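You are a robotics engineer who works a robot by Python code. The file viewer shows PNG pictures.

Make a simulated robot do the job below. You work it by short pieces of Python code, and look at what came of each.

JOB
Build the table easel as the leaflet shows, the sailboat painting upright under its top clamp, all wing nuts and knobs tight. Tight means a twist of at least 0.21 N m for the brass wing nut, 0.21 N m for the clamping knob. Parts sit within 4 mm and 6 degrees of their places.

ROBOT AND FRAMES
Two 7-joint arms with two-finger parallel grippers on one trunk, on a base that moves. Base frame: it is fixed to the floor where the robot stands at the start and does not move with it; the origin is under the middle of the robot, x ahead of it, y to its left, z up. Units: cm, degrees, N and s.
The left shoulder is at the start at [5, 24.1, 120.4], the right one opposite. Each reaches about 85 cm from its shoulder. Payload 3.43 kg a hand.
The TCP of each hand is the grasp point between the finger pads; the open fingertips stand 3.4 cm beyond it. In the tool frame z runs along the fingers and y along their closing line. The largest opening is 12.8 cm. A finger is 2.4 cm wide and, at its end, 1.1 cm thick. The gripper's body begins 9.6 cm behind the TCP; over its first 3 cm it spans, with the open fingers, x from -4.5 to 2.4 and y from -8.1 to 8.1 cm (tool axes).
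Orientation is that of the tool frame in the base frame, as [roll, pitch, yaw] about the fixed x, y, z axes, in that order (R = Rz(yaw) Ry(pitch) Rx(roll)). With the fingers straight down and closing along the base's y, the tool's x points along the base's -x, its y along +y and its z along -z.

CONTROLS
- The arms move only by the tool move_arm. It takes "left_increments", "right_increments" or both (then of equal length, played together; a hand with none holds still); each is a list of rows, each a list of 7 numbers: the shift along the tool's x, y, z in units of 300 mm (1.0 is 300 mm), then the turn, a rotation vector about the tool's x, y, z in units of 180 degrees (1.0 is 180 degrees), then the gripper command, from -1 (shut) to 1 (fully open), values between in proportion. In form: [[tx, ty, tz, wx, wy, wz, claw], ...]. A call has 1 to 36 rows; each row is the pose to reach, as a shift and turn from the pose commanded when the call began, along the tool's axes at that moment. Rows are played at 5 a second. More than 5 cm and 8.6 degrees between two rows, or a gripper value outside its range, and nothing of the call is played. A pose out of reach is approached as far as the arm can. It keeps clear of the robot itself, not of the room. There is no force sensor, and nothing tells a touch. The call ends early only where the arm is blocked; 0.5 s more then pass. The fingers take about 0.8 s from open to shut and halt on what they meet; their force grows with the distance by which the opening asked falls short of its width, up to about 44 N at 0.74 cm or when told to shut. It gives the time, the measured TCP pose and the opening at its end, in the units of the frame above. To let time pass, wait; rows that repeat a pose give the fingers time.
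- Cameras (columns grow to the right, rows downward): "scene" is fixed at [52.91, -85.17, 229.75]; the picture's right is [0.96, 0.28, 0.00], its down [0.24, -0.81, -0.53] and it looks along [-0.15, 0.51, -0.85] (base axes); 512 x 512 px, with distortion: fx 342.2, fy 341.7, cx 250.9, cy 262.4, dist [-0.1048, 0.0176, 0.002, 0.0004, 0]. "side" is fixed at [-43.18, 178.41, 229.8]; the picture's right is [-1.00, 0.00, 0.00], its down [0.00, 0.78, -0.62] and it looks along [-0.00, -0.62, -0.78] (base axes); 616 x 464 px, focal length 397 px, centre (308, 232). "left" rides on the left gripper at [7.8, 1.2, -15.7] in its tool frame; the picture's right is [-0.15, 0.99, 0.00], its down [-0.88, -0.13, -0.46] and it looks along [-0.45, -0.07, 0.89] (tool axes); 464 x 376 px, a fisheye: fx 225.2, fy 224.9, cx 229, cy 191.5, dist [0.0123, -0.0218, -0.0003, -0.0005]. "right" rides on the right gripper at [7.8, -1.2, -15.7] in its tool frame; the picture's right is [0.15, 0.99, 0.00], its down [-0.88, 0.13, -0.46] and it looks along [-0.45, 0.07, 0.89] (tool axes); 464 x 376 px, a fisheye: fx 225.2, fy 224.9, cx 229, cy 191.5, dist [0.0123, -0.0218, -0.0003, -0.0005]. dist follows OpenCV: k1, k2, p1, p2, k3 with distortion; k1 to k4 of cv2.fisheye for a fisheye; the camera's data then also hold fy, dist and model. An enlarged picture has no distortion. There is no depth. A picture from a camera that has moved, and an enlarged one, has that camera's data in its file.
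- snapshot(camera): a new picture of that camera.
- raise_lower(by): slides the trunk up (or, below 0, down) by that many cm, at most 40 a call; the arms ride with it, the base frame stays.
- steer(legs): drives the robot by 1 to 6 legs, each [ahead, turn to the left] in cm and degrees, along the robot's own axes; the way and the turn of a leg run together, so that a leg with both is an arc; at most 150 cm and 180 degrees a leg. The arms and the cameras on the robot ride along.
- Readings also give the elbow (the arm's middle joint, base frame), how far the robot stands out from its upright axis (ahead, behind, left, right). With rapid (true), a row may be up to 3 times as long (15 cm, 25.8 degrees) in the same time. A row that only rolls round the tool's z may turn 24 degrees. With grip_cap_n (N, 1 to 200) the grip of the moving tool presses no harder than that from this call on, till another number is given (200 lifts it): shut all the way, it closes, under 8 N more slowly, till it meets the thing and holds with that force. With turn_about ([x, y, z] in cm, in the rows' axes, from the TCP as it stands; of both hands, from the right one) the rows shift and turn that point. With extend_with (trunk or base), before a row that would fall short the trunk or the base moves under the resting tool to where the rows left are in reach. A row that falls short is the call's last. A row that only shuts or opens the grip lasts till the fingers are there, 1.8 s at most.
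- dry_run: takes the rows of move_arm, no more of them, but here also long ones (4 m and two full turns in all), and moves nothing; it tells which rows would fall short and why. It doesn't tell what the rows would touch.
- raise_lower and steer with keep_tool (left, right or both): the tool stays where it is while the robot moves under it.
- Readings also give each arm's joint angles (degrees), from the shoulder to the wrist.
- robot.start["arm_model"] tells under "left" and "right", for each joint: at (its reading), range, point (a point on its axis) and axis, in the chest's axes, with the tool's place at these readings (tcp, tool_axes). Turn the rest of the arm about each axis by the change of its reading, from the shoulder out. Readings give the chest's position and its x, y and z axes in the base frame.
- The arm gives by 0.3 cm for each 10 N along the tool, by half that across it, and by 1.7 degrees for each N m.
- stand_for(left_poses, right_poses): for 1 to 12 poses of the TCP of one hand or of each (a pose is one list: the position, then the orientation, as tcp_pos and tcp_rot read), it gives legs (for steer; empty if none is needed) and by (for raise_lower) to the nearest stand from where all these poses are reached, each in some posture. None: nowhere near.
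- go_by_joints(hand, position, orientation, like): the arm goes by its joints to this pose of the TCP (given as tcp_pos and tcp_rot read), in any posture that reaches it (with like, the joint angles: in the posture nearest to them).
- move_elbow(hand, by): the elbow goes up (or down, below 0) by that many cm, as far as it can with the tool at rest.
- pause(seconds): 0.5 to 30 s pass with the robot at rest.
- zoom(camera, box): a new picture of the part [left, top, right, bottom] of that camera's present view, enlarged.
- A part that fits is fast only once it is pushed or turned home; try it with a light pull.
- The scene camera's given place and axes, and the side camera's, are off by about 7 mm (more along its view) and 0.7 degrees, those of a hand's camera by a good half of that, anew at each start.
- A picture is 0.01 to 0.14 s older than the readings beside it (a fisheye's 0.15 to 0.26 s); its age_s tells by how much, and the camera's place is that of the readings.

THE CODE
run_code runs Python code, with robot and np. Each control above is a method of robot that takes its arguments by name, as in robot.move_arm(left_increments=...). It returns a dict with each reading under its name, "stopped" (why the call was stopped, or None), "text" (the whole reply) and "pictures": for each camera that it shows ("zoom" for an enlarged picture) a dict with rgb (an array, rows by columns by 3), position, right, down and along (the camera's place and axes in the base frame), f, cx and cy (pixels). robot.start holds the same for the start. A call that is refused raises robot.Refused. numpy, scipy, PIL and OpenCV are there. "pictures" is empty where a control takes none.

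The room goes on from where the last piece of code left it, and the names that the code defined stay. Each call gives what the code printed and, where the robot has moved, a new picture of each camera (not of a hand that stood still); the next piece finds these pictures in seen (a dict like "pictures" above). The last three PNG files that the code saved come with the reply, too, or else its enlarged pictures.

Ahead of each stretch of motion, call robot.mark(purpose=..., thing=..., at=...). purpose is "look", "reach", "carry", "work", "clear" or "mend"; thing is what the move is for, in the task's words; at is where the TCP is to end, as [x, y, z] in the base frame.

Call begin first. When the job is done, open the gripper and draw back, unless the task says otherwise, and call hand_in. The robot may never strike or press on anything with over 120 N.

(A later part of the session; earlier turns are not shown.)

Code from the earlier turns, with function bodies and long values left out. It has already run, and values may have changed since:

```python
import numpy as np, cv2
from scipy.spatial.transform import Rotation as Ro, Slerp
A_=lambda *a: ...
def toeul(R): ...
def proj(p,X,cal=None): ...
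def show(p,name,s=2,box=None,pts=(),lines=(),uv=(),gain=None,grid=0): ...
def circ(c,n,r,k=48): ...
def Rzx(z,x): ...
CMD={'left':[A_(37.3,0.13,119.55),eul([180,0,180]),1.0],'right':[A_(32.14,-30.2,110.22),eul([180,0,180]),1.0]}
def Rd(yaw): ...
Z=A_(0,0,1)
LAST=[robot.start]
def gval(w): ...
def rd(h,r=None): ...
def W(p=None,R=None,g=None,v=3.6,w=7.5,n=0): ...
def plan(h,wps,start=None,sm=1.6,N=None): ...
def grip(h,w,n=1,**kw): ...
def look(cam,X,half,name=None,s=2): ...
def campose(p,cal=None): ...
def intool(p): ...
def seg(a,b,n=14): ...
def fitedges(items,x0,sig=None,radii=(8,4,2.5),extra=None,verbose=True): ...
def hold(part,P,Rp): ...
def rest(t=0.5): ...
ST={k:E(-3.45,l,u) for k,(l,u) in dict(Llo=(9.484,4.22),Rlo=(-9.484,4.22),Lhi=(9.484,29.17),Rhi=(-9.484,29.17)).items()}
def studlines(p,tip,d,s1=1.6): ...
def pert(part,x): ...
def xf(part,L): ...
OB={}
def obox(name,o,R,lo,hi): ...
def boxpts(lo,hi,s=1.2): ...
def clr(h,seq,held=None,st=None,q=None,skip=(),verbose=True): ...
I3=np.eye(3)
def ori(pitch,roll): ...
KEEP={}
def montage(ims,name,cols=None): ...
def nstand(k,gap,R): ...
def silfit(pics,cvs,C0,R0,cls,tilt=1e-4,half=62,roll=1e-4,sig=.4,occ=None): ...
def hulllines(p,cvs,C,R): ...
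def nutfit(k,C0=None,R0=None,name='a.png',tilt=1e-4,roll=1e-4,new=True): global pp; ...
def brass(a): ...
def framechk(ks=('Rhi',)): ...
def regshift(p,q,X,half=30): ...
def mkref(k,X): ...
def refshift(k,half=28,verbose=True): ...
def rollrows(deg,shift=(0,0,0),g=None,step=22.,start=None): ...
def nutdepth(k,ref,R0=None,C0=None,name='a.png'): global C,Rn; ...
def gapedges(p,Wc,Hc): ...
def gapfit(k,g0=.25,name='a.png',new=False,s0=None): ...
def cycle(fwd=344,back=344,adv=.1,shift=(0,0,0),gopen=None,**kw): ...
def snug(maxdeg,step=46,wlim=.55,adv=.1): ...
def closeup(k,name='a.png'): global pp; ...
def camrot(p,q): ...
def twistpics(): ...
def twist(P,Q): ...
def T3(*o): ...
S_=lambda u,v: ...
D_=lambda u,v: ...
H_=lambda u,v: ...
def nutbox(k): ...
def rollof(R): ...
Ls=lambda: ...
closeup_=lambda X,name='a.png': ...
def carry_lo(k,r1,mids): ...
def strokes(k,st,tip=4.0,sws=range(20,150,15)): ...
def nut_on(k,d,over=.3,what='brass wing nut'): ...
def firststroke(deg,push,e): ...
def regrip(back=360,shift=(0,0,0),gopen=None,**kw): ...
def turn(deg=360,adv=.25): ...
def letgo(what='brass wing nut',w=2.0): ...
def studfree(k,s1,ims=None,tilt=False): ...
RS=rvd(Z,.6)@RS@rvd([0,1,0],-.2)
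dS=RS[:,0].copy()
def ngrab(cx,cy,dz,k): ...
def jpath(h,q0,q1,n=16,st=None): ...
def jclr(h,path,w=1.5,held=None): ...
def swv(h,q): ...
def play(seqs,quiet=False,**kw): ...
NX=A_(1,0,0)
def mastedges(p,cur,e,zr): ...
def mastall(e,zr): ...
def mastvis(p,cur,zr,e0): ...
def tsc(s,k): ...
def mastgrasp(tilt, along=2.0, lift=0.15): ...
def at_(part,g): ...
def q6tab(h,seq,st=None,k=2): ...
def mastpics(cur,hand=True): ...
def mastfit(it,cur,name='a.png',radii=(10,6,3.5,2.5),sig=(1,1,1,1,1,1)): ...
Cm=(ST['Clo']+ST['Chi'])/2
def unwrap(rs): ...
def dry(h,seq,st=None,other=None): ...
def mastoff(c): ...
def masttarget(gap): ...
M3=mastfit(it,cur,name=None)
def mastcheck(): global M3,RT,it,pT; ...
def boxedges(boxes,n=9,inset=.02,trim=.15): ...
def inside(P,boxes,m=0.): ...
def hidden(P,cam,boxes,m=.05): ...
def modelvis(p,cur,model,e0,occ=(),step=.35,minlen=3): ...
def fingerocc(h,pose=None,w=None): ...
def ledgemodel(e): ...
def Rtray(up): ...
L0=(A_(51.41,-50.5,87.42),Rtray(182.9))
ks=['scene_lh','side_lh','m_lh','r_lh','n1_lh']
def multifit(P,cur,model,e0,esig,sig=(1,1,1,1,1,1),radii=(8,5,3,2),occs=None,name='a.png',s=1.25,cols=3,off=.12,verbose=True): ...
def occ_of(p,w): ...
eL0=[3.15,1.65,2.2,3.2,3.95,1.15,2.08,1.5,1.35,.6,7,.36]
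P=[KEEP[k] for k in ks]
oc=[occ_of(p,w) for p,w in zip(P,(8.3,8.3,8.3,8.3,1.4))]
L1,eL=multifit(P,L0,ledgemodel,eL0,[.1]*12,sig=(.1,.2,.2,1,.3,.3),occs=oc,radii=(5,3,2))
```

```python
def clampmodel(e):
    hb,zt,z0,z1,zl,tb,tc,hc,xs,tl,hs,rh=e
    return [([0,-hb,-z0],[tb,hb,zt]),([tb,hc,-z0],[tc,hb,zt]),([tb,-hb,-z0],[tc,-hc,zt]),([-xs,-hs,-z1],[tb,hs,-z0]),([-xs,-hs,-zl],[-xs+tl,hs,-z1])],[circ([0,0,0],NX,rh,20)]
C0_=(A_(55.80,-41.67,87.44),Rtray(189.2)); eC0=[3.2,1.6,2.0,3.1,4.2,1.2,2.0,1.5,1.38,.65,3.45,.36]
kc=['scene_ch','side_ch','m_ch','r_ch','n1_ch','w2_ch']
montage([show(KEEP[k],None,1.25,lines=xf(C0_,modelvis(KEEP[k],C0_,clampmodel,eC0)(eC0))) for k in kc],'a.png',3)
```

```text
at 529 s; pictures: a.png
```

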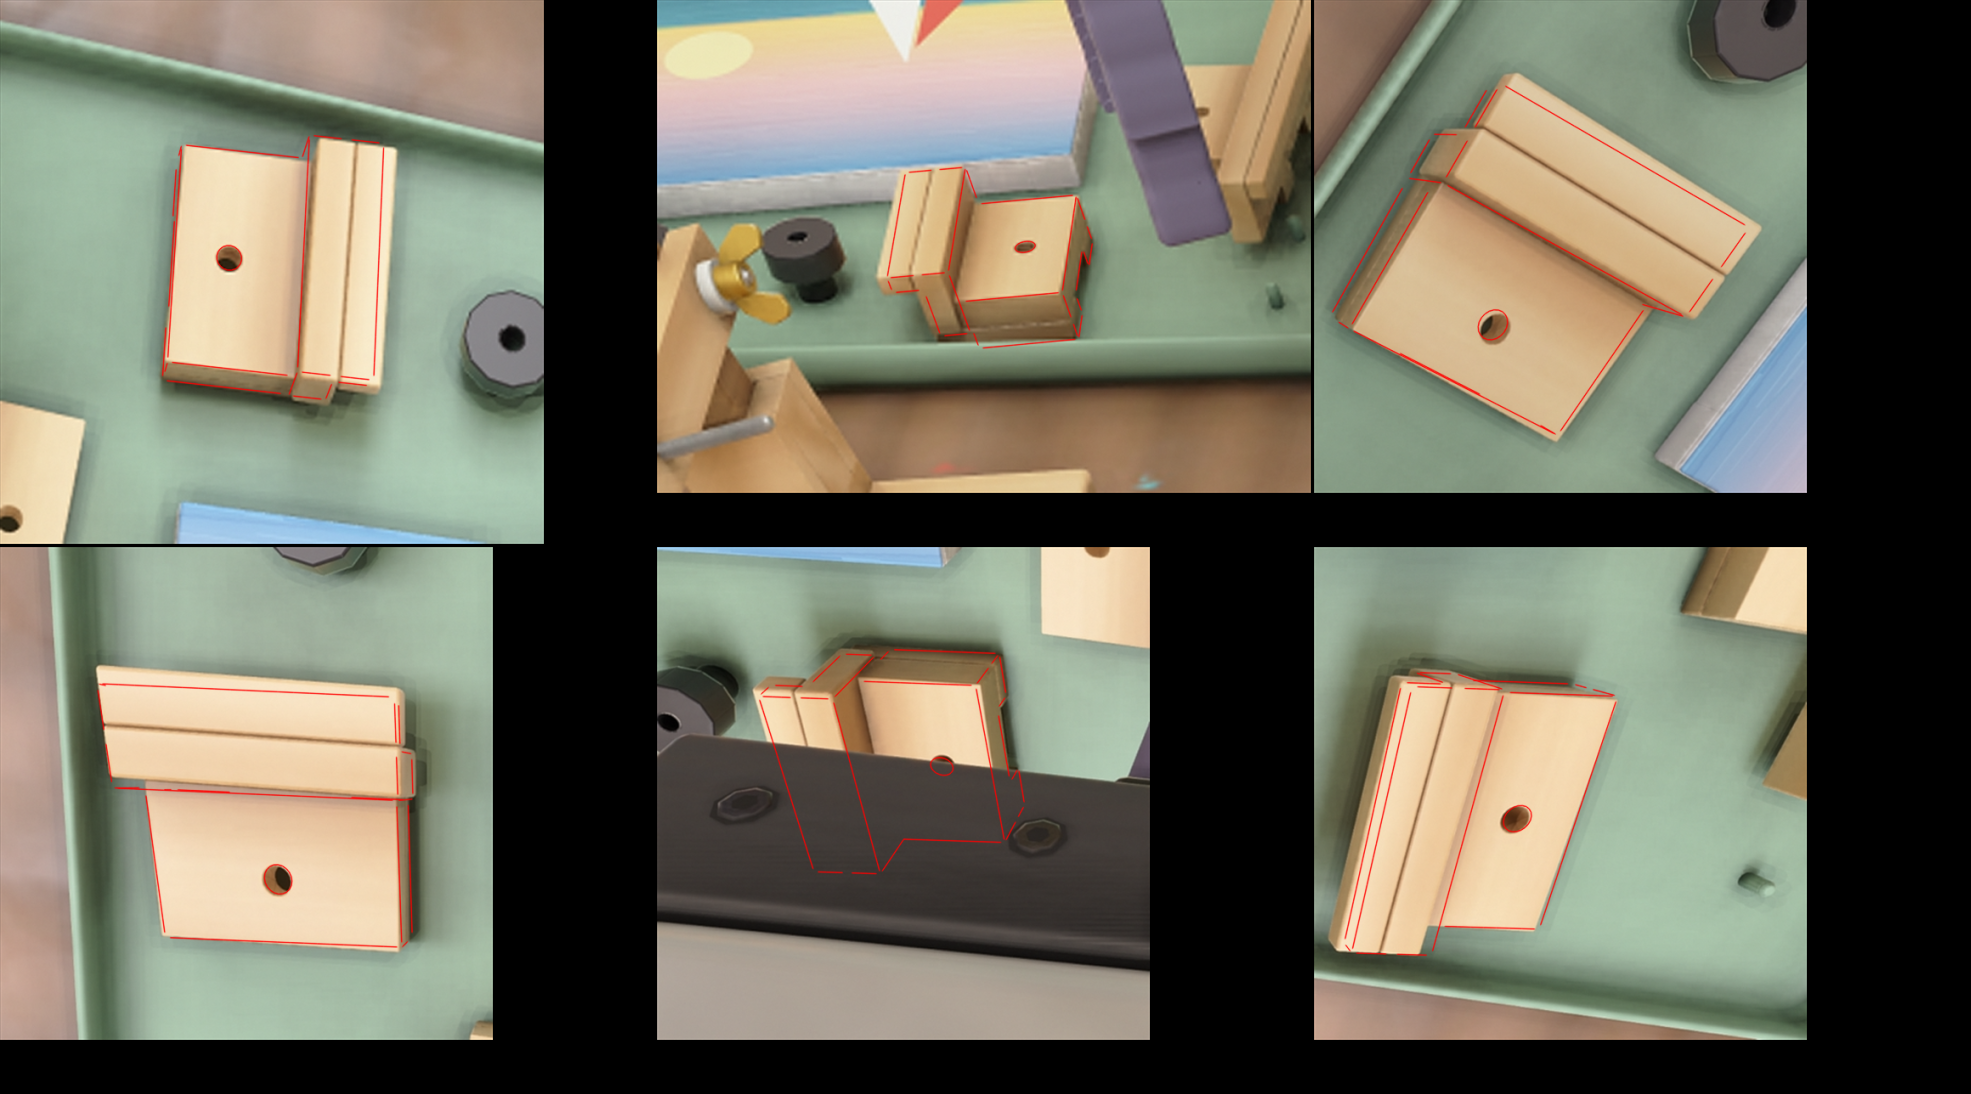

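```python
eC0=[3.2,1.6,2.2,3.3,4.5,1.2,2.0,1.5,1.38,.65,3.5,.36]
kc=['scene_ch','side_ch','m_ch','r_ch','w2_ch']
C1,eC=multifit([KEEP[k] for k in kc],C0_,clampmodel,eC0,[.1]*12,sig=(.1,.2,.2,1,.3,.3),radii=(6,4,2.5,2))
print(C1)
# painting: frame as on the easel (x into the easel, y to the robot's left, z up), origin at the middle of its face
def paintmodel(e): return [([0,-e[0],-e[1]],[e[2],e[0],e[1]])],[]
TL,TR,BL=A_(56.2,-48.5,86.9),A_(78.6,-45.4,86.9),A_(58.5,-66.1,86.9)
P0=((TR+BL)/2,Rtray(np.degrees(np.arctan2(*(TL-BL)[1::-1])))); eP0=[11.3,8.9,1.57]
PP=[look('scene',P0[0]+P0[1]@A_(0,a*10,b*7.5),14) for a,b in ((-1,1),(-1,-1),(1,-1))]+[look('side',P0[0]+P0[1]@A_(0,a*10,b*7.5),12) for a,b in ((-1,1),(1,1))]+[KEEP[k] for k in ('n3_pTL','n3_pBL','n3_pTR','n3_pBR')]
def paintmodel(e):
    hw,hh,t=e; return [([0,-hw,-hh],[t,hw,hh])],[]
def paintvis(p,cur,e0,occ=()):
    # long edges need more points than modelvis gives
    cam=(campose(p)[0]-cur[0])@cur[1]; sel=[]; b=paintmodel(e0)[0]; H,Wd=p['rgb'].shape[:2]
    for k,(q,o) in enumerate(boxedges(b)):
        n=max(5,int(np.linalg.norm(q[1]-q[0])/.4)); Pn=seg(q[0],q[1],n); Pw=Pn@cur[1].T+cur[0]; uv=proj(p,Pw)
        ok=~hidden(Pn,cam,b)&(uv>8).all(1)&(uv[:,0]<Wd-8)&(uv[:,1]<H-8)&((Pw-campose(p)[0])@campose(p)[1][:,2]>1)
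        for (o_,R),bx in occ: ok&=~hidden((Pw-o_)@R,(campose(p)[0]-o_)@R,bx,m=-.12)
        if np.linalg.norm(uv[0]-uv[-1])<8: continue
        idx=np.flatnonzero(ok); sel+=[(k,n,r) for r in np.split(idx,np.flatnonzero(np.diff(idx)>1)+1) if len(r)>=3]
    def fn(e):
        E=boxedges(paintmodel(e)[0]); return [seg(*E[k][0],n)[r] for k,n,r in sel]
    return fn
_mv=modelvis
def modelvis(p,cur,model,e0,occ=(),**kw):
    return paintvis(p,cur,e0,occ) if model is paintmodel else _mv(p,cur,model,e0,occ,**kw)
P1,eP=multifit(PP,P0,paintmodel,eP0,[.3,.3,.1],sig=(.05,.4,.4,1,.1,.1),radii=(12,7,4,2.5),name='b.png',s=1.0)
print(P1)
```

```text
pose [ 0.013  0.025 -0.01   1.503 -0.336  0.199] sizes [3.19 1.61 2.19 3.29 4.49 1.15 1.88 1.51 1.39 0.75 3.49 0.36] offsets [-0.07 -0.1   0.05 -0.04  0.04  0.08  0.04  0.07  0.02]
(array([ 55.814, -41.693,  87.427]), array([[-0.005,  0.134, -0.991],
       [-0.004, -0.991, -0.134],
       [-1.   ,  0.004,  0.006]]))
pose [-0.001  0.072 -0.093 -0.401 -0.144 -0.081] sizes [11.42  8.87  1.37] offsets [-0.11 -0.01 -0.   -0.11 -0.04 -0.   -0.1  -0.02 -0.07 -0.09 -0.06 -0.07]
(array([ 68.49 , -55.852,  86.901]), array([[ 0.001, -0.991, -0.137],
       [ 0.003, -0.137,  0.991],
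       [-1.   , -0.001,  0.003]]))
at 529 s; pictures: a.png, b.png
```

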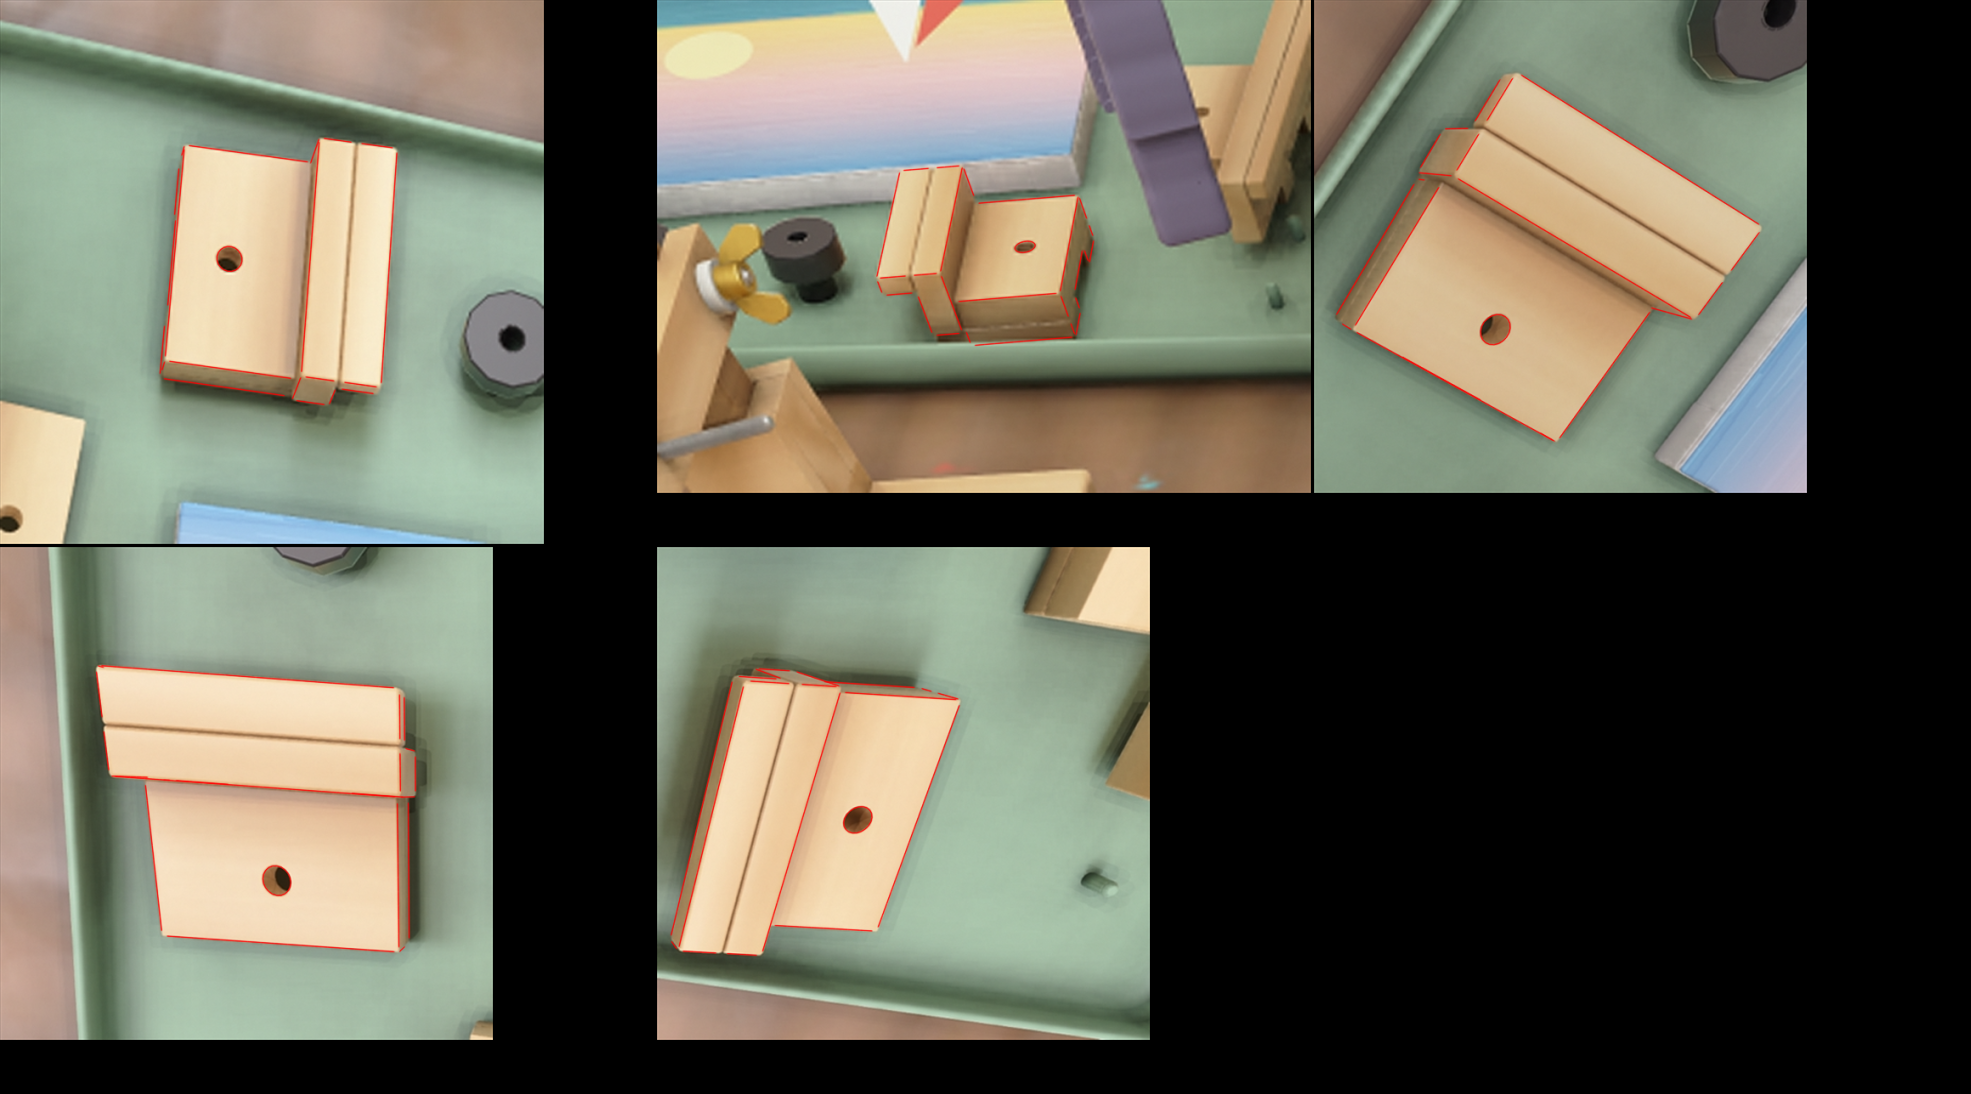

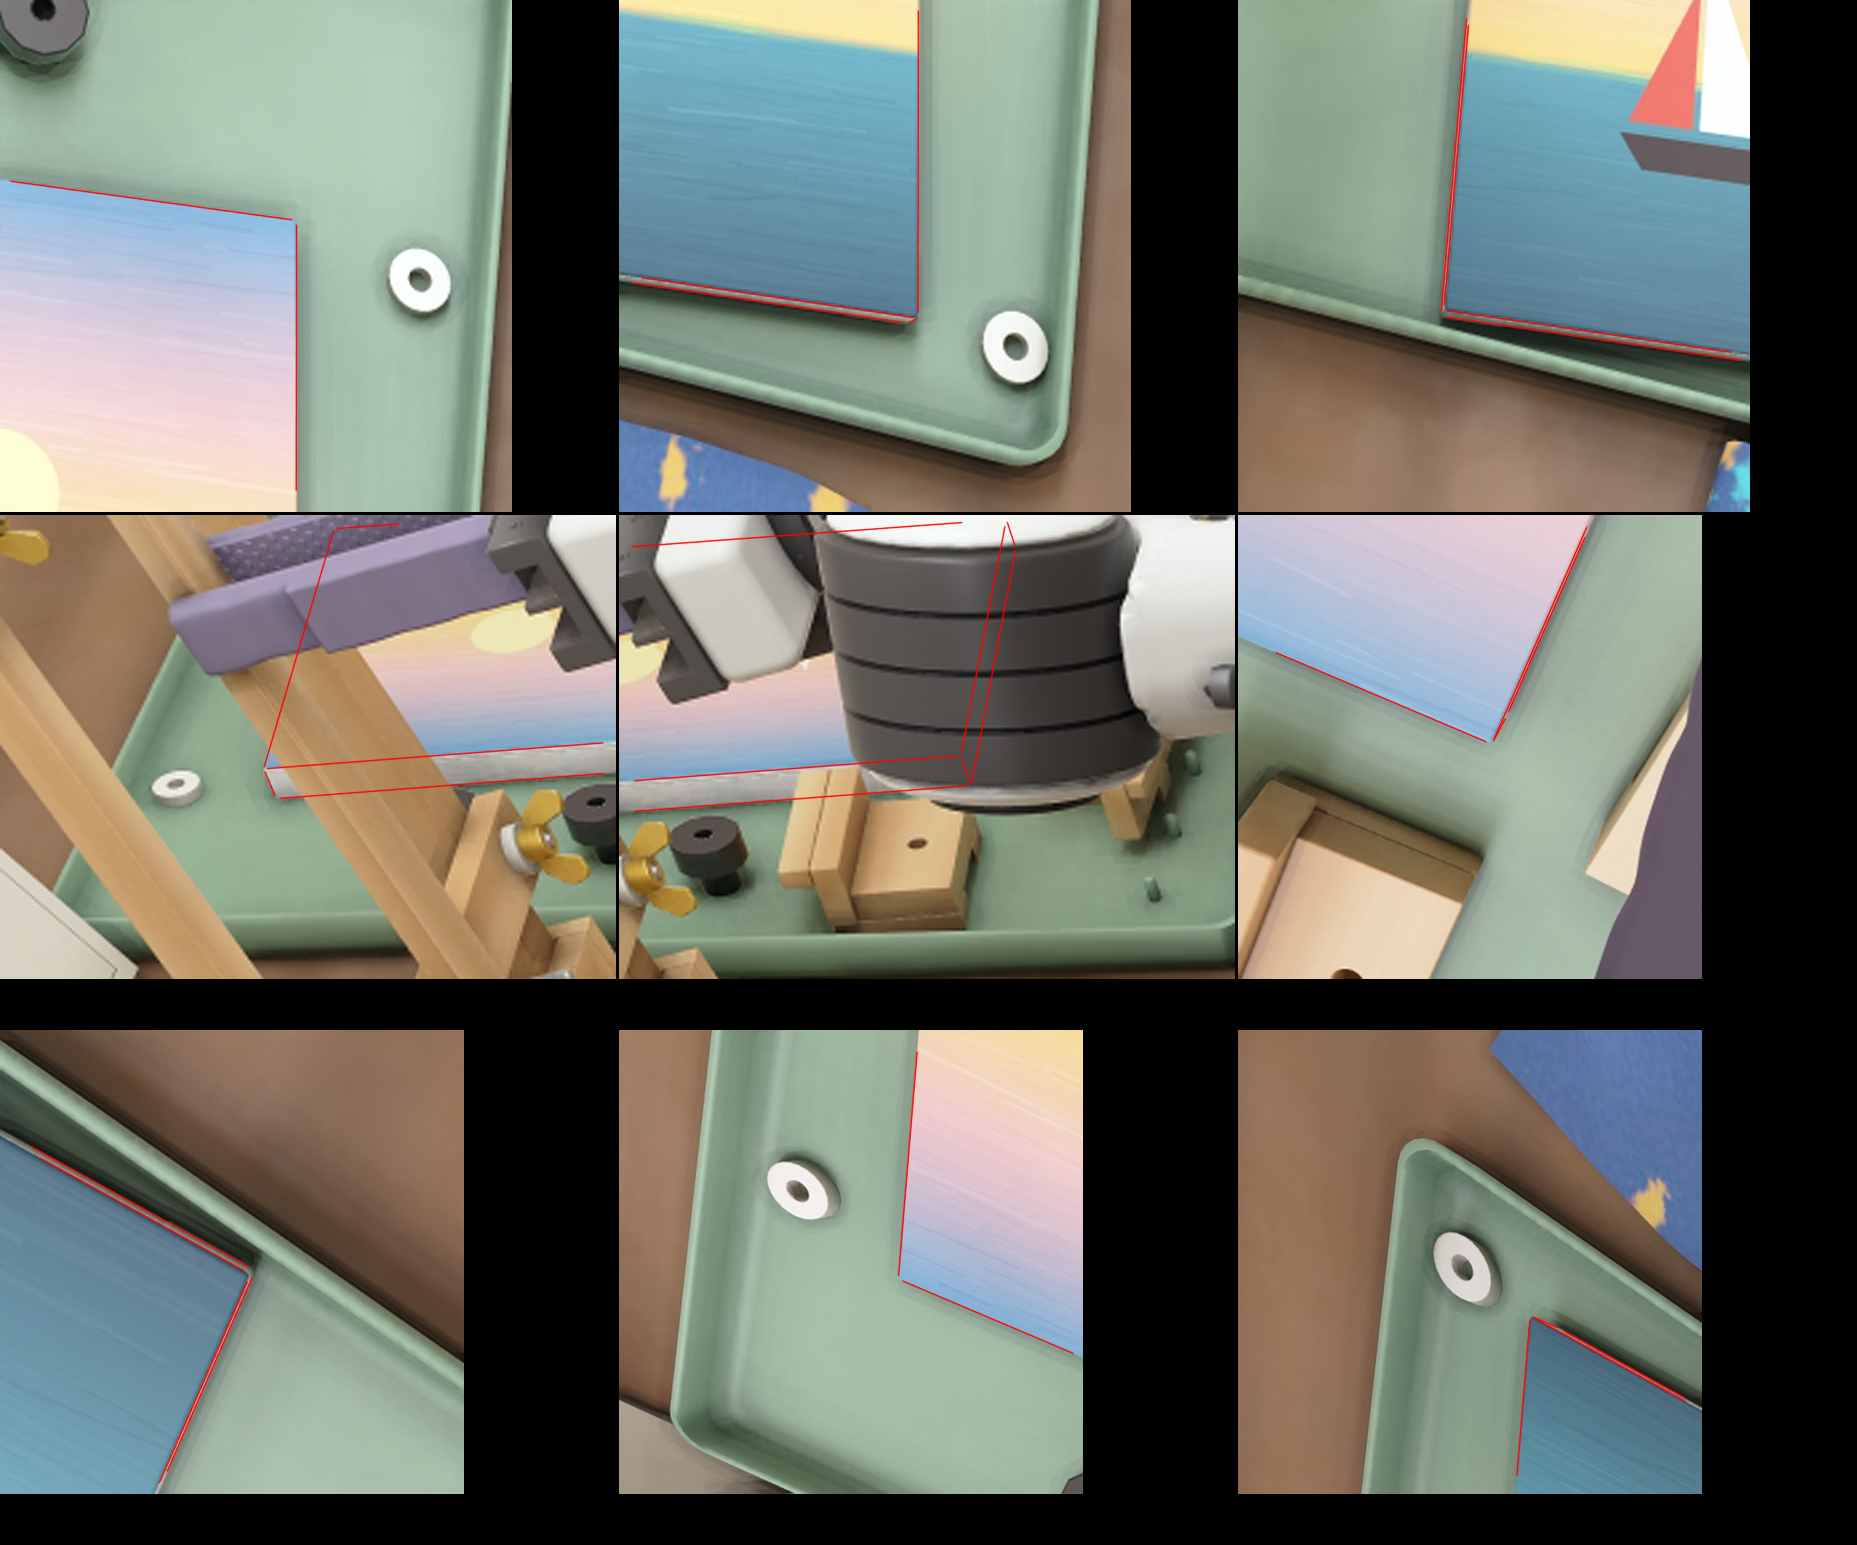

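```python
obox('mast',Cm+dS*2.92,RS,[0,-1.43,-14.7],[1.03,1.43,18.9])
p0,R0,_=CMD['left']; pin=p0+dS*.15
wl=[W(pin-dS*2.5,v=2.2),W(A_(52,-12,113),ori(.8,160),w=8.3),W(A_(46,-2,106),ori(.42,105),w=8.3),W(A_(37,7,100),ori(.12,40),w=8.3,g=gval(0.6)),W(A_(28,11,98),Rd(15),w=8.3)]
sL=plan('left',wl,start=(pin,R0,gval(4.6))); print(len(sL),dry('left',sL)); tr,_=clr('left',sL); print([round(swv('left',t[:7])) for t in tr[::2]]); q6tab('left',sL,k=3)
gLd=(A_(1.6-3.4,0,0),Rzx(NX,-Z)); pLp,RLp=at_(L1,gLd); print(pLp,toeul(RLp),CMD['right'][0])
```

```text
28 every row is in reach
0 [ 57.8 -15.3 113.3] [ 106   25 -110  121   17  -82  -73] m 23 e0.0 fing 0.7 mast;
1 [ 56.2 -15.2 113.5] [ 106   27 -109  124   19  -84  -72] m 20 e0.0 fing 1.5 mast;
2 [ 54.7 -14.3 113.4] [ 106   29 -106  127   25  -85  -70] m 17 e0.0 fing 2.7 mast;
3 [ 53.4 -13.2 113.2] [ 106   33 -102  129   31  -84  -68] m 15 e0.0 fing 3.7 mast;
4 [ 52.2 -12.  112.8] [106  37 -99 130  37 -83 -66] m 14 e0.0 fing 4.5 mast;
5 [ 51.2 -10.7 112.1] [105  39 -97 130  42 -84 -62] m 13 e0.0 fing 5.0 mast;
6 [ 50.4  -9.4 111.2] [104  41 -95 130  46 -85 -58] m 13 e0.0 fing 6.0 mast;
7 [ 49.6  -8.1 110.2] [103  43 -93 130  50 -85 -54] m 13 e0.0 
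8 [ 48.8  -6.7 109.3] [101  46 -91 130  54 -85 -50] m 14 e0.0 
9 [ 48.   -5.4 108.4] [100  49 -90 129  58 -84 -47] m 14 e0.0 
10 [ 47.3  -4.1 107.5] [ 99  52 -88 128  63 -83 -44] m 15 e0.0 
11 [ 46.4  -2.8 106.5] [ 98  55 -87 127  67 -82 -42] m 16 e0.0 
12 [ 45.5  -1.6 105.7] [ 97  57 -87 127  70 -82 -37] m 17 e0.0 
13 [ 44.5  -0.5 105. ] [ 96  59 -86 127  72 -83 -32] m 17 e0.0 
14 [ 43.4   0.6 104.3] [ 96  60 -86 126  74 -85 -26] m 17 e0.0 
15 [ 42.3   1.7 103.6] [ 95  62 -86 126  76 -86 -20] m 17 e0.0 
16 [ 41.3   2.7 102.8] [ 94  63 -86 125  78 -87 -15] m 18 e0.0 
17 [ 40.2   3.8 102.1] [ 94  65 -86 125  80 -87 -10] m 19 e0.0 
18 [ 39.1   4.9 101.4] [ 93  67 -86 124  82 -88  -5] m 20 e0.0 
19 [ 38.    6.  100.7] [ 92  70 -86 123  84 -88  -1] m 21 e0.0 
20 [ 36.9   6.9 100.1] [ 91  72 -86 122  86 -88   4] m 21 e0.0 
21 [35.5  7.7 99.7] [ 91  74 -86 123  87 -89  11] m 21 e0.0 
22 [34.1  8.3 99.3] [ 91  76 -86 124  88 -89  18] m 19 e0.0 
23 [32.6  9.  99. ] [ 91  78 -87 125  89 -90  24] m 18 e0.0 
24 [31.2  9.6 98.7] [ 90  80 -87 126  89 -91  31] m 18 e0.0 
25 [29.7 10.2 98.4] [ 90  83 -87 126  90 -91  37] m 17 e0.0 
26 [28.5 10.8 98.1] [ 90  85 -87 127  91 -92  42] m 17 e0.0 
27 [28. 11. 98.] [ 90  86 -88 127  91 -92  44] m 17 e0.0 
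[109, 106, 101, 97, 94, 91, 89, 88, 88, 88, 88, 88, 88, 89]
0 [-66 -70 -74 -78 -81 -83 -85 -87 -88 -88 -87 -86 -84 -82 -79]
3 [ -86  -91  -94  -97  -99 -101 -101 -100  -99  -97  -93  -90  -85  -80  -75]
6 [-104 -109 -112 -114 -115 -114 -113 -110 -106 -101  -95  -89  -83  -76  -69]
9 [-118 -122 -124 -125 -124 -122 -118 -113 -107 -101  -93  -86  -78  -70  -62]
12 [-129 -132 -133 -132 -129 -125 -119 -113 -105  -97  -89  -81  -72  -63  -55]
15 [-135 -139 -140 -139 -136 -131 -125 -117 -110 -101  -93  -84  -75  -66  -57]
18 [-141 -144 -145 -144 -140 -134 -127 -120 -112 -103  -94  -85  -77  -68  -59]
21 [-145 -149 -150 -148 -143 -137 -129 -121 -113 -104  -96  -87  -78  -69  -60]
24 [-148 -153 -154 -152 -148 -141 -133 -125 -116 -107  -98  -89  -80  -71  -63]
27 [-150 -155 -157 -155 -150 -143 -135 -127 -118 -109 -100  -91  -82  -73  -64]
[ 51.441 -50.547  89.232] [179.888   0.124   2.613] [ 51.56 -50.11  99.13]
at 529 s; pictures: scene, side
```

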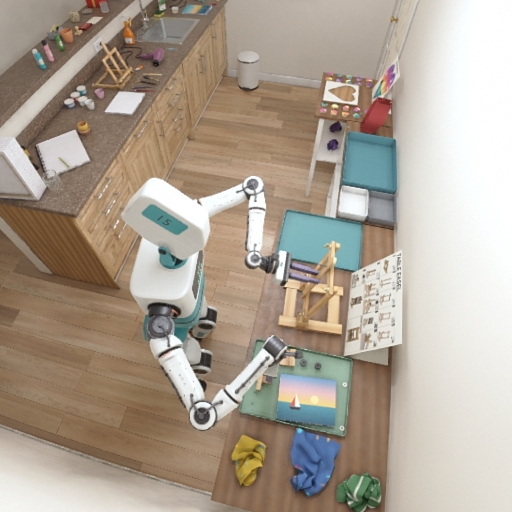

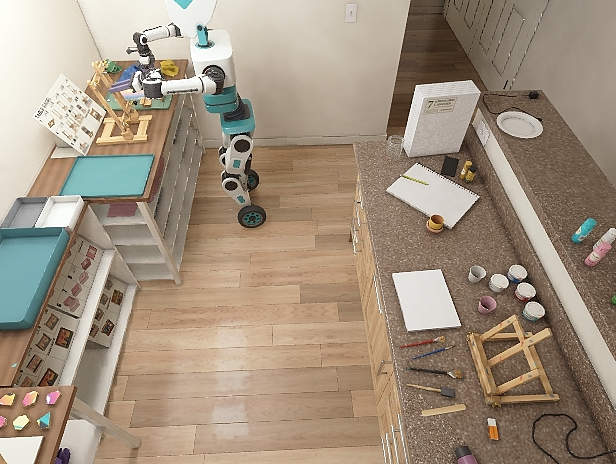

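```python
robot.mark(purpose='work',thing='mast',at=[float(v) for v in pin])
play({'left':[(pin,R0,-1.),(pin,R0,-1.),(pin,R0,gval(4.6))]})
robot.mark(purpose='reach',thing='ledge',at=[float(v) for v in pLp])
sR=plan('right',[W(pLp+[0,0,3.5],RLp,v=1.),W(pLp,v=.6)],N=len(sL)-6)
sR=[tuple(CMD['right'])]*6+sR
play({'left':sL,'right':sR}); rest()
it=mastpics(M3); M4=mastfit(it,(M3[0]+dS*.12,M3[1]),name=None); mastoff(M4); refshift('Ctop'); refshift('Clow')
P=[look('right',L1[0],60),look('side',L1[0],16),look('scene',L1[0],20)]
L2,_=multifit(P,L1,ledgemodel,eL,[.001]*12,sig=(.05,.2,.2,.5,.2,.2),occs=[[fingerocc('right')]]*3,radii=(8,4,2.5))
```

```text
left t 529.8 pos [ 58.67 -15.41 113.21] err(tool) [0.136 0.167 0.128] [ 0.    0.12 -0.18] w 4.57 q [ 105   25 -110  119   17  -81  -73] chest z 120.57
left t 535.9 pos [28.11 10.74 98.19] err(tool) [-0.039 -0.28  -0.19 ] [ 0.  -0.   0.2] w 0.59 q [ 85  86 -83 127  91 -92  44] chest z 120.87
right t 535.9 pos [ 51.43 -50.57  89.24] err(tool) [-0.012  0.022 -0.008] [ 0.11 -0.08  0.11] w 8.26 q [  65   57  -74  107   76  -89 -123] chest z 120.87
fit [-0.018  0.017 -0.094 -0.372  0.159  0.31   1.431  1.003 12.451  2.18   6.379  0.363] sd [0.003 0.005 0.009 0.021 0.011 0.142 0.007 0.007 0.009 0.012 0.014 0.007] n 285 / 296 mad 0.33
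Chi stud tip - hole (back face), n l u [-3.926 -0.043  0.077]
Clo stud tip - hole (back face), n l u [-3.905  0.005  0.119]
turn [-0.067  0.195 -0.057]
Ctop shift (n,l,u) [ 0.001 -0.001 -0.001] [1.0, 1.0] 0.0
Clow shift (n,l,u) [ 0.002  0.    -0.002] [1.0, 0.99] 0.0
pose [ 0.017  0.006 -0.003 -0.046 -0.031  0.048] sizes [3.2  1.61 2.19 3.29 4.01 1.19 1.89 1.52 1.38 0.77 6.99 0.36] offsets [ 0.02  0.03 -0.15]
at 536 s; pictures: scene, right, left, side, a.png
```

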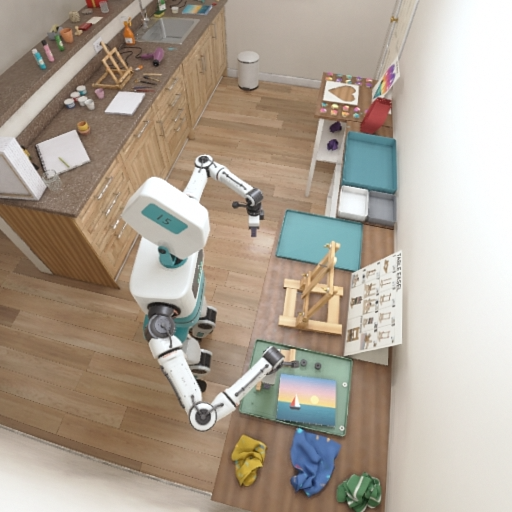

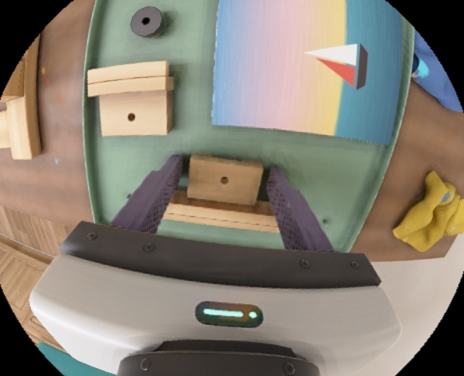

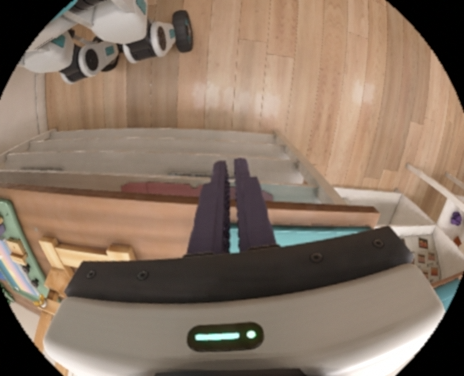

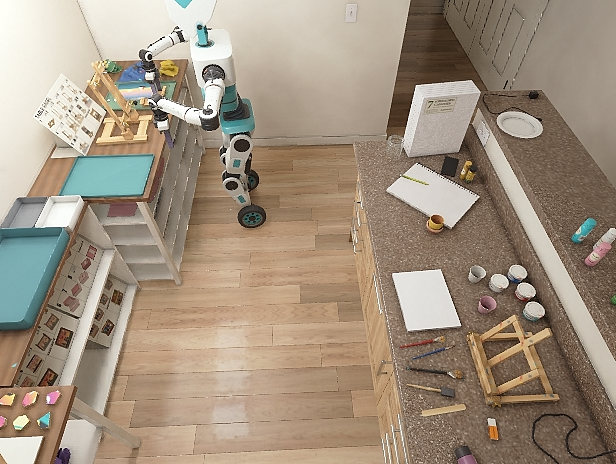

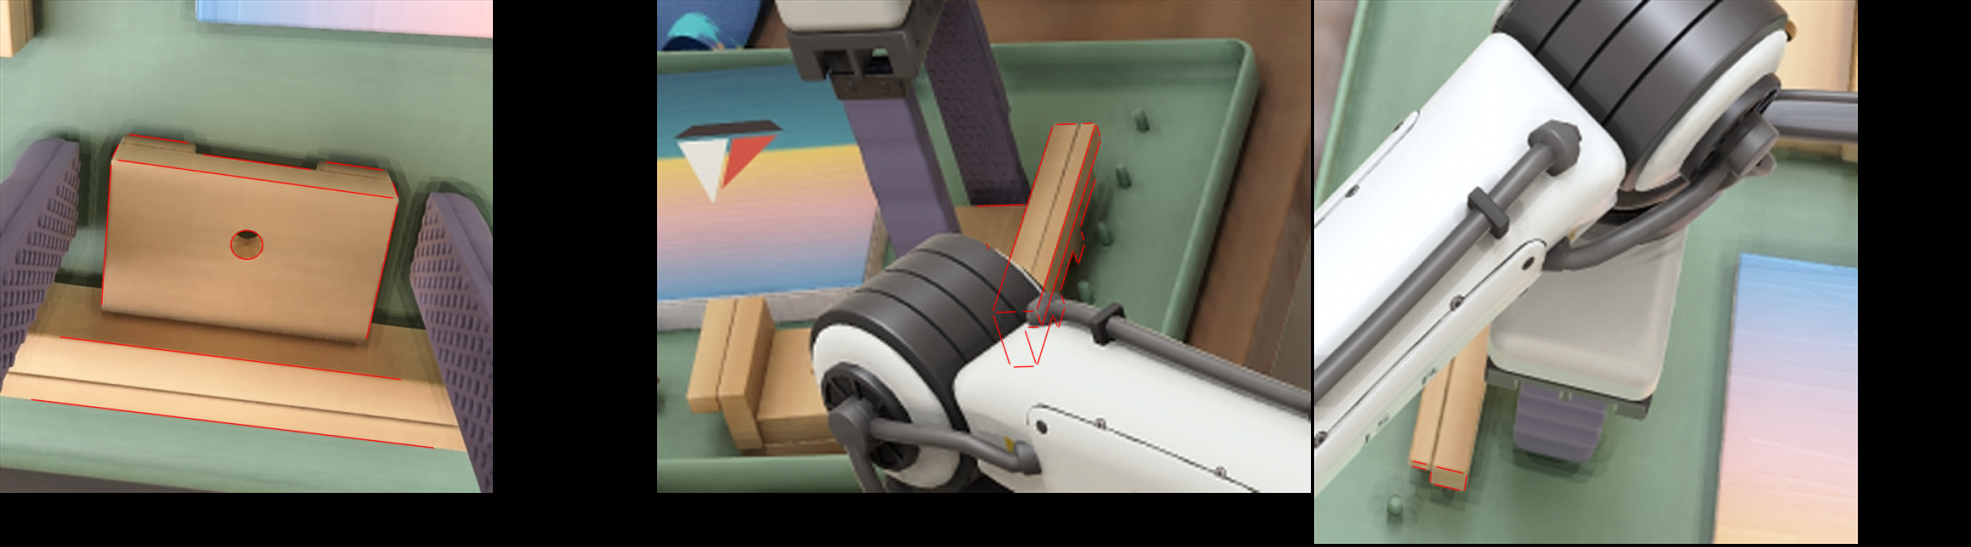

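```python
grip('right',0,grip_cap_n=30); rest()
def heldfit(h,part,model,e,half=60,name='a.png',sig=(.15,.15,.15,1,1,1),radii=(8,4,2.5),extra=()):
    pT,RT=rd(h); p=intool(look(h,pT+RT@part[0],half)); w=LAST[0][h+'_gripper_width']
    fn=modelvis(p,part,model,e,occ=[fingerocc(h,(np.zeros(3),I3),w)])
    x=fitedges([(p,lambda x:xf(pert(part,x),fn(e)))],np.zeros(6),sig=sig,radii=radii); c=pert(part,x)
    if name: montage([show(p,None,1.4,lines=xf(c,fn(e)))]+list(extra),name)
    return c
pT,RT=rd('right'); HL=(RT.T@(L2[0]-pT),RT.T@L2[1]); print(HL[0])
HL=heldfit('right',HL,ledgemodel,eL); print(HL)
OB.pop('ledge')
def partpts(H,model,e): return xf(H,[np.vstack([boxpts(lo,hi,1.) for lo,hi in model(e)[0]])])[0]
heldL=partpts(HL,ledgemodel,eL)
p1,R1=hold(HL,ST['Clo']-dS*2.0,RS); print(p1,rollof(R1))
p0,R0,_=CMD['right']; r0=-177.6
wps=[W(p0+[0,0,4.5],v=2.5),W(A_(49,-45,98),ori(.04,r0+40),w=8),W(A_(46.5,-35,100),ori(.2,r0+95),w=8),W(A_(46,-24,100.3),ori(.6,r0+148),w=8),W(p1-dS*3.2+[0,-1,0],ori(.97,-4),w=8),W(p1,R1,v=1.3)]
seq=plan('right',wps); print(len(seq),dry('right',seq)); tr,o=clr('right',seq,held=heldL)
print([round(swv('right',t[:7])) for t in tr[::3]]); q6tab('right',seq,k=3)
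```

```text
right t 537.5 pos [ 51.43 -50.57  89.24] err(tool) [-0.012  0.022 -0.008] [ 0.11 -0.18  0.11] w 6.34 q [  65   57  -74  107   76  -89 -123] chest z 120.87
[ 0.02  -0.013  1.826]
fit [-0.053  0.002  0.155  0.064 -0.157  0.137] sd [0.02  0.007 0.009 0.285 0.262 0.474] n 84 / 86 mad 0.16
(array([-0.135, -0.01 ,  1.773]), array([[-0.   ,  0.002, -1.   ],
       [ 0.005,  1.   ,  0.002],
       [ 1.   , -0.005, -0.   ]]))
[ 50.989 -16.131  98.306] 0.09385288559154543
31 every row is in reach
0 [ 51.4 -50.5  90.1] [  66   58  -73  108   77  -90 -123] m 24 e0.0 fing 1.4 table; held 1.1 table;
1 [ 51.4 -50.5  92.1] [  68   58  -72  108   79  -93 -122] m 22 e0.0 fing 3.4 table; held 2.6 clamp;
2 [ 51.2 -50.1  93.9] [  70   58  -71  109   80  -95 -118] m 19 e0.0 fing 3.7 clamp; held 2.7 clamp;
3 [ 50.8 -49.1  94.9] [  70   57  -70  111   81  -96 -108] m 18 e0.0 fing 3.9 clamp; held 3.1 clamp;
4 [ 50.3 -48.   95.7] [ 71  56 -70 112  81 -97 -98] m 17 e0.0 fing 4.4 clamp; held 3.7 clamp;
5 [ 49.8 -46.9  96.5] [ 72  54 -69 114  81 -99 -88] m 16 e0.0 fing 5.1 clamp; held 4.5 clamp;
6 [ 49.4 -45.8  97.4] [  72   53  -68  115   81 -100  -78] m 15 e0.0 fing 5.9 clamp; held 5.3 clamp;
7 [ 48.9 -44.6  98. ] [  73   51  -68  116   81 -101  -67] m 14 e0.0 held 6.0 clamp;
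8 [ 48.6 -43.3  98.3] [  73   49  -68  118   80 -101  -57] m 14 e0.0 
9 [ 48.2 -41.9  98.6] [  73   48  -68  119   78 -101  -47] m 14 e0.0 
10 [ 47.9 -40.5  98.9] [  73   46  -68  120   76 -101  -36] m 13 e0.0 
11 [ 47.5 -39.1  99.2] [  73   43  -68  121   74 -102  -26] m 12 e0.0 
12 [ 47.2 -37.7  99.5] [  73   40  -68  122   72 -103  -15] m 11 e0.0 
13 [ 46.8 -36.3  99.7] [  73   37  -68  122   70 -105   -5] m 9 e0.0 
14 [ 46.6 -34.9 100. ] [  73   34  -69  123   68 -106    5] m 8 e0.0 held 6.0 nutRlo;
15 [ 46.4 -33.5 100. ] [  73   32  -69  124   63 -106   14] m 8 e0.0 held 5.5 nutRlo;
16 [ 46.4 -32.  100.1] [  72   30  -70  126   58 -106   22] m 8 e0.0 held 5.1 nutRlo;
17 [ 46.3 -30.6 100.1] [  71   27  -71  127   53 -107   31] m 7 e0.0 held 4.9 nutRlo;
18 [ 46.2 -29.2 100.2] [  70   24  -73  127   47 -109   39] m 6 e0.0 held 4.9 nutRlo;
19 [ 46.2 -27.8 100.2] [  69   21  -75  127   40 -111   47] m 3 e0.0 held 5.1 nutRlo;
20 [ 46.1 -26.3 100.2] [  69   17  -77  126   34 -114   54] m 1 e0.0 held 5.3 nutRlo;
21 [ 46.1 -24.9 100.3] [  70   13  -82  124   31 -114   64] m 1 e0.5 held 5.6 nutRlo;
22 [ 46.2 -23.5 100.2] [  72   10  -87  122   26 -114   73] m 1 e0.6 held 5.6 nutRlo;
23 [ 46.5 -22.2  99.9] [  72    8  -91  120   19 -114   80] m 1 e0.3 held 4.8 stClo;
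24 [ 46.9 -20.8  99.7] [  71    6  -95  118   12 -114   86] m 1 e0.3 fing 5.1 stClo; held 4.2 stClo;
25 [ 47.3 -19.4  99.4] [  70    3  -99  114    5 -114   92] m 1 e0.4 fing 4.2 stClo; held 3.8 stClo;
26 [ 47.7 -18.1  99.1] [  69    0 -102  109   -2 -114   97] m 1 e0.6 fing 3.5 stClo; held 3.3 stClo;
27 [ 48.5 -17.2  98.9] [  68   -2 -104  105   -6 -114  100] m 1 e0.1 fing 2.7 stClo; held 2.4 stClo;
28 [ 49.6 -16.7  98.6] [  68   -2 -104  102   -7 -112  102] m 2 e0.0 fing 1.5 stClo; held 1.3 stClo;
29 [ 50.6 -16.3  98.4] [  67   -2 -104  100   -8 -110  103] m 4 e0.0 fing 0.5 stClo; held 0.9 stClo;
30 [ 51.  -16.1  98.3] [  67   -2 -104   99   -8 -109  103] m 5 e0.0 fing 0.2 stClo; held 0.5 stClo;
[82, 79, 77, 75, 73, 72, 70, 72, 78, 80, 80]
0 [-131 -134 -135 -134 -131 -126 -121 -114 -107 -100  -92  -84  -76  -68  -60]
3 [-138 -141 -142 -141 -138 -133 -127 -120 -112 -104  -96  -88  -79  -71  -63]
6 [-141 -145 -146 -145 -141 -136 -129 -122 -114 -106  -97  -89  -80  -72  -63]
9 [-141 -144 -146 -145 -141 -136 -129 -121 -113 -105  -97  -88  -79  -70  -62]
12 [-137 -141 -143 -143 -140 -136 -129 -122 -114 -106  -98  -89  -80  -71  -63]
15 [-130 -135 -138 -139 -137 -134 -129 -123 -115 -108 -100  -91  -82  -74  -65]
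18 [-116 -121 -125 -127 -128 -127 -125 -121 -115 -109 -102  -95  -87  -79  -70]
21 [ -99 -106 -112 -116 -120 -122 -123 -122 -119 -116 -111 -105  -98  -91  -84]
24 [ -78  -85  -92  -98 -103 -108 -112 -114 -116 -116 -114 -111 -108 -103  -97]
27 [ -61  -69  -76  -83  -90  -96 -102 -106 -110 -113 -114 -114 -113 -110 -107]
30 [ -57  -65  -72  -79  -85  -91  -96 -101 -105 -108 -109 -110 -109 -107 -104]
at 538 s; pictures: scene, right, side, a.png
```

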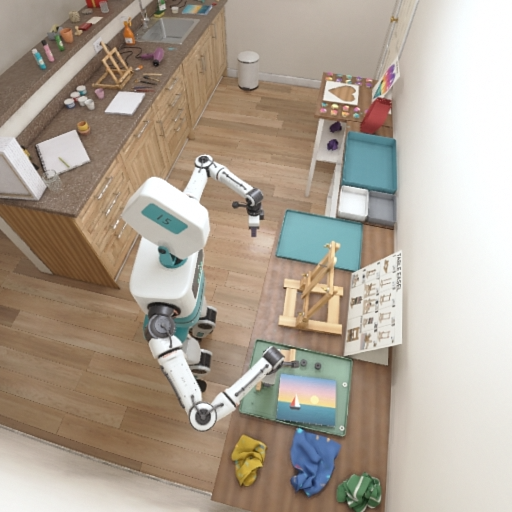

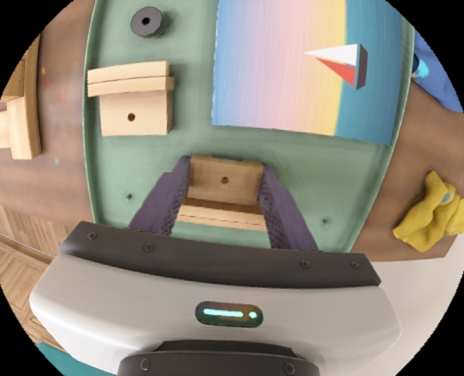

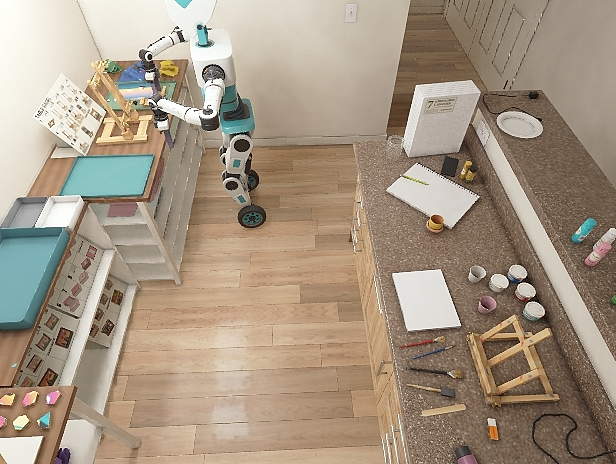

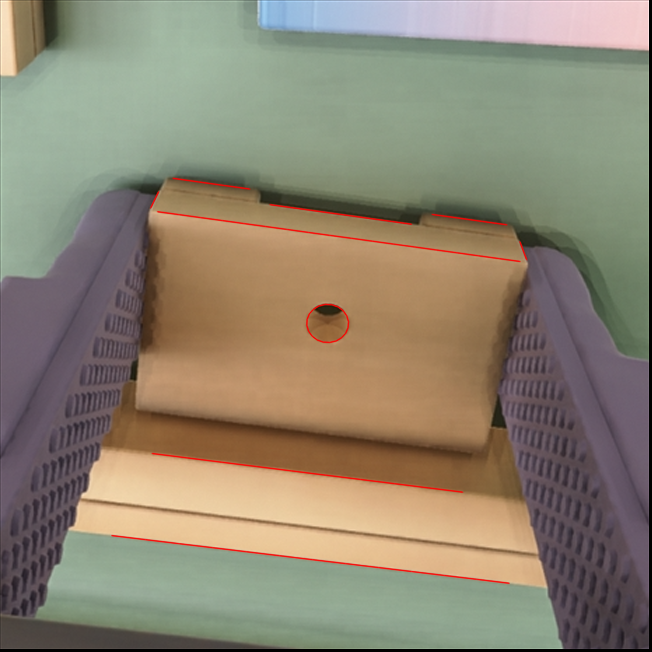

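```python
wps=[W(p0+[0,0,4.5],v=2.5),W(A_(49.5,-45,98),ori(.04,r0+40),w=8),W(A_(47.5,-35,100),ori(.22,r0+95),w=8),W(A_(47.5,-25,100),ori(.66,r0+146),w=8),W(p1-dS*2.2+[0,-.6,0],ori(.99,-2),w=8),W(p1,R1,v=1.0)]
seq=plan('right',wps); print(len(seq),dry('right',seq)); tr,o=clr('right',seq,held=heldL,verbose=False)
print({k:min([(round(r_[k][0],1),r_[k][1],i) for i,r_ in enumerate(o)][4:-4]) for k in o[0]}); q6tab('right',seq[18:],k=2)
robot.mark(purpose='carry',thing='ledge',at=[float(v) for v in p1+dS*3.7])
play({'right':seq}); rest()
def partmeas(h,H,model,e,k,name='a.png',radii=(10,5,3,2),extra_occ=()):
    pT,RT=rd(h); cur=(pT+RT@H[0],RT@H[1])
    P=[look('scene',cur[0]+cur[1][:,2]*1.2*(1 if model is ledgemodel else -1),18),look('side',cur[0]+cur[1][:,2]*1.2*(1 if model is ledgemodel else -1),13)]
    oc=[fingerocc(h)]+list(extra_occ)
    c,_=multifit(P,cur,model,e,[.001]*len(e),sig=(.3,.3,.3,.4,.4,.4),occs=[oc]*2,radii=radii,name=None,verbose=False)
    print('fit - readings',RS.T@(c[0]-cur[0]),'| stud tip - hole (back of block) n l u',RS.T@(ST[k]-(c[0]+c[1][:,0]*e[5])),'turn',np.degrees(Ro.from_matrix(RS.T@c[1]).as_rotvec()))
    ph=look(h,ST[k],30)
    if name: montage([show(p,None,1.3,lines=xf(c,modelvis(p,c,model,e,occ=oc)(e))+studlines(p,ST[k],dS,2.5)) for p in P]+[show(ph,None,1.3)],name)
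    return c
L3=partmeas('right',HL,ledgemodel,eL,'Clo')
```

```text
31 every row is in reach
{'fing': (np.float64(2.6), 'stClo', 26), 'body': (np.float64(12.2), 'upR', 13), 'cam': (np.float64(10.1), 'table', 26), 'held': (np.float64(2.4), 'stClo', 26), 'arm': (np.float64(14.8), 'table', 26)}
0 [-112 -117 -121 -124 -125 -124 -122 -118 -113 -108 -101  -94  -86  -79  -70]
2 [-100 -106 -111 -115 -118 -119 -119 -118 -115 -111 -106 -101  -94  -87  -80]
4 [ -88  -95 -101 -106 -111 -114 -117 -117 -117 -115 -112 -108 -102  -96  -90]
6 [ -74  -81  -88  -94 -100 -105 -109 -112 -113 -114 -113 -110 -107 -103  -98]
8 [ -63  -70  -78  -85  -91  -97 -102 -107 -110 -112 -113 -113 -111 -109 -105]
10 [ -59  -66  -73  -80  -87  -93  -98 -103 -107 -110 -111 -112 -111 -109 -106]
12 [ -57  -65  -72  -79  -85  -91  -96 -101 -105 -108 -109 -110 -109 -107 -104]
right t 544.7 pos [ 51.   -16.27  98.37] err(tool) [-0.062 -0.139 -0.016] [-0.11  0.19 -0.05] w 6.32 q [  62   -1  -98  100  -14 -108   97] chest z 120.64
fit - readings [0.012 0.066 0.003] | stud tip - hole (back of block) n l u [ 0.831  0.083 -0.062] turn [-0.175  0.212 -0.194]
at 545 s; pictures: scene, right, side, a.png
```

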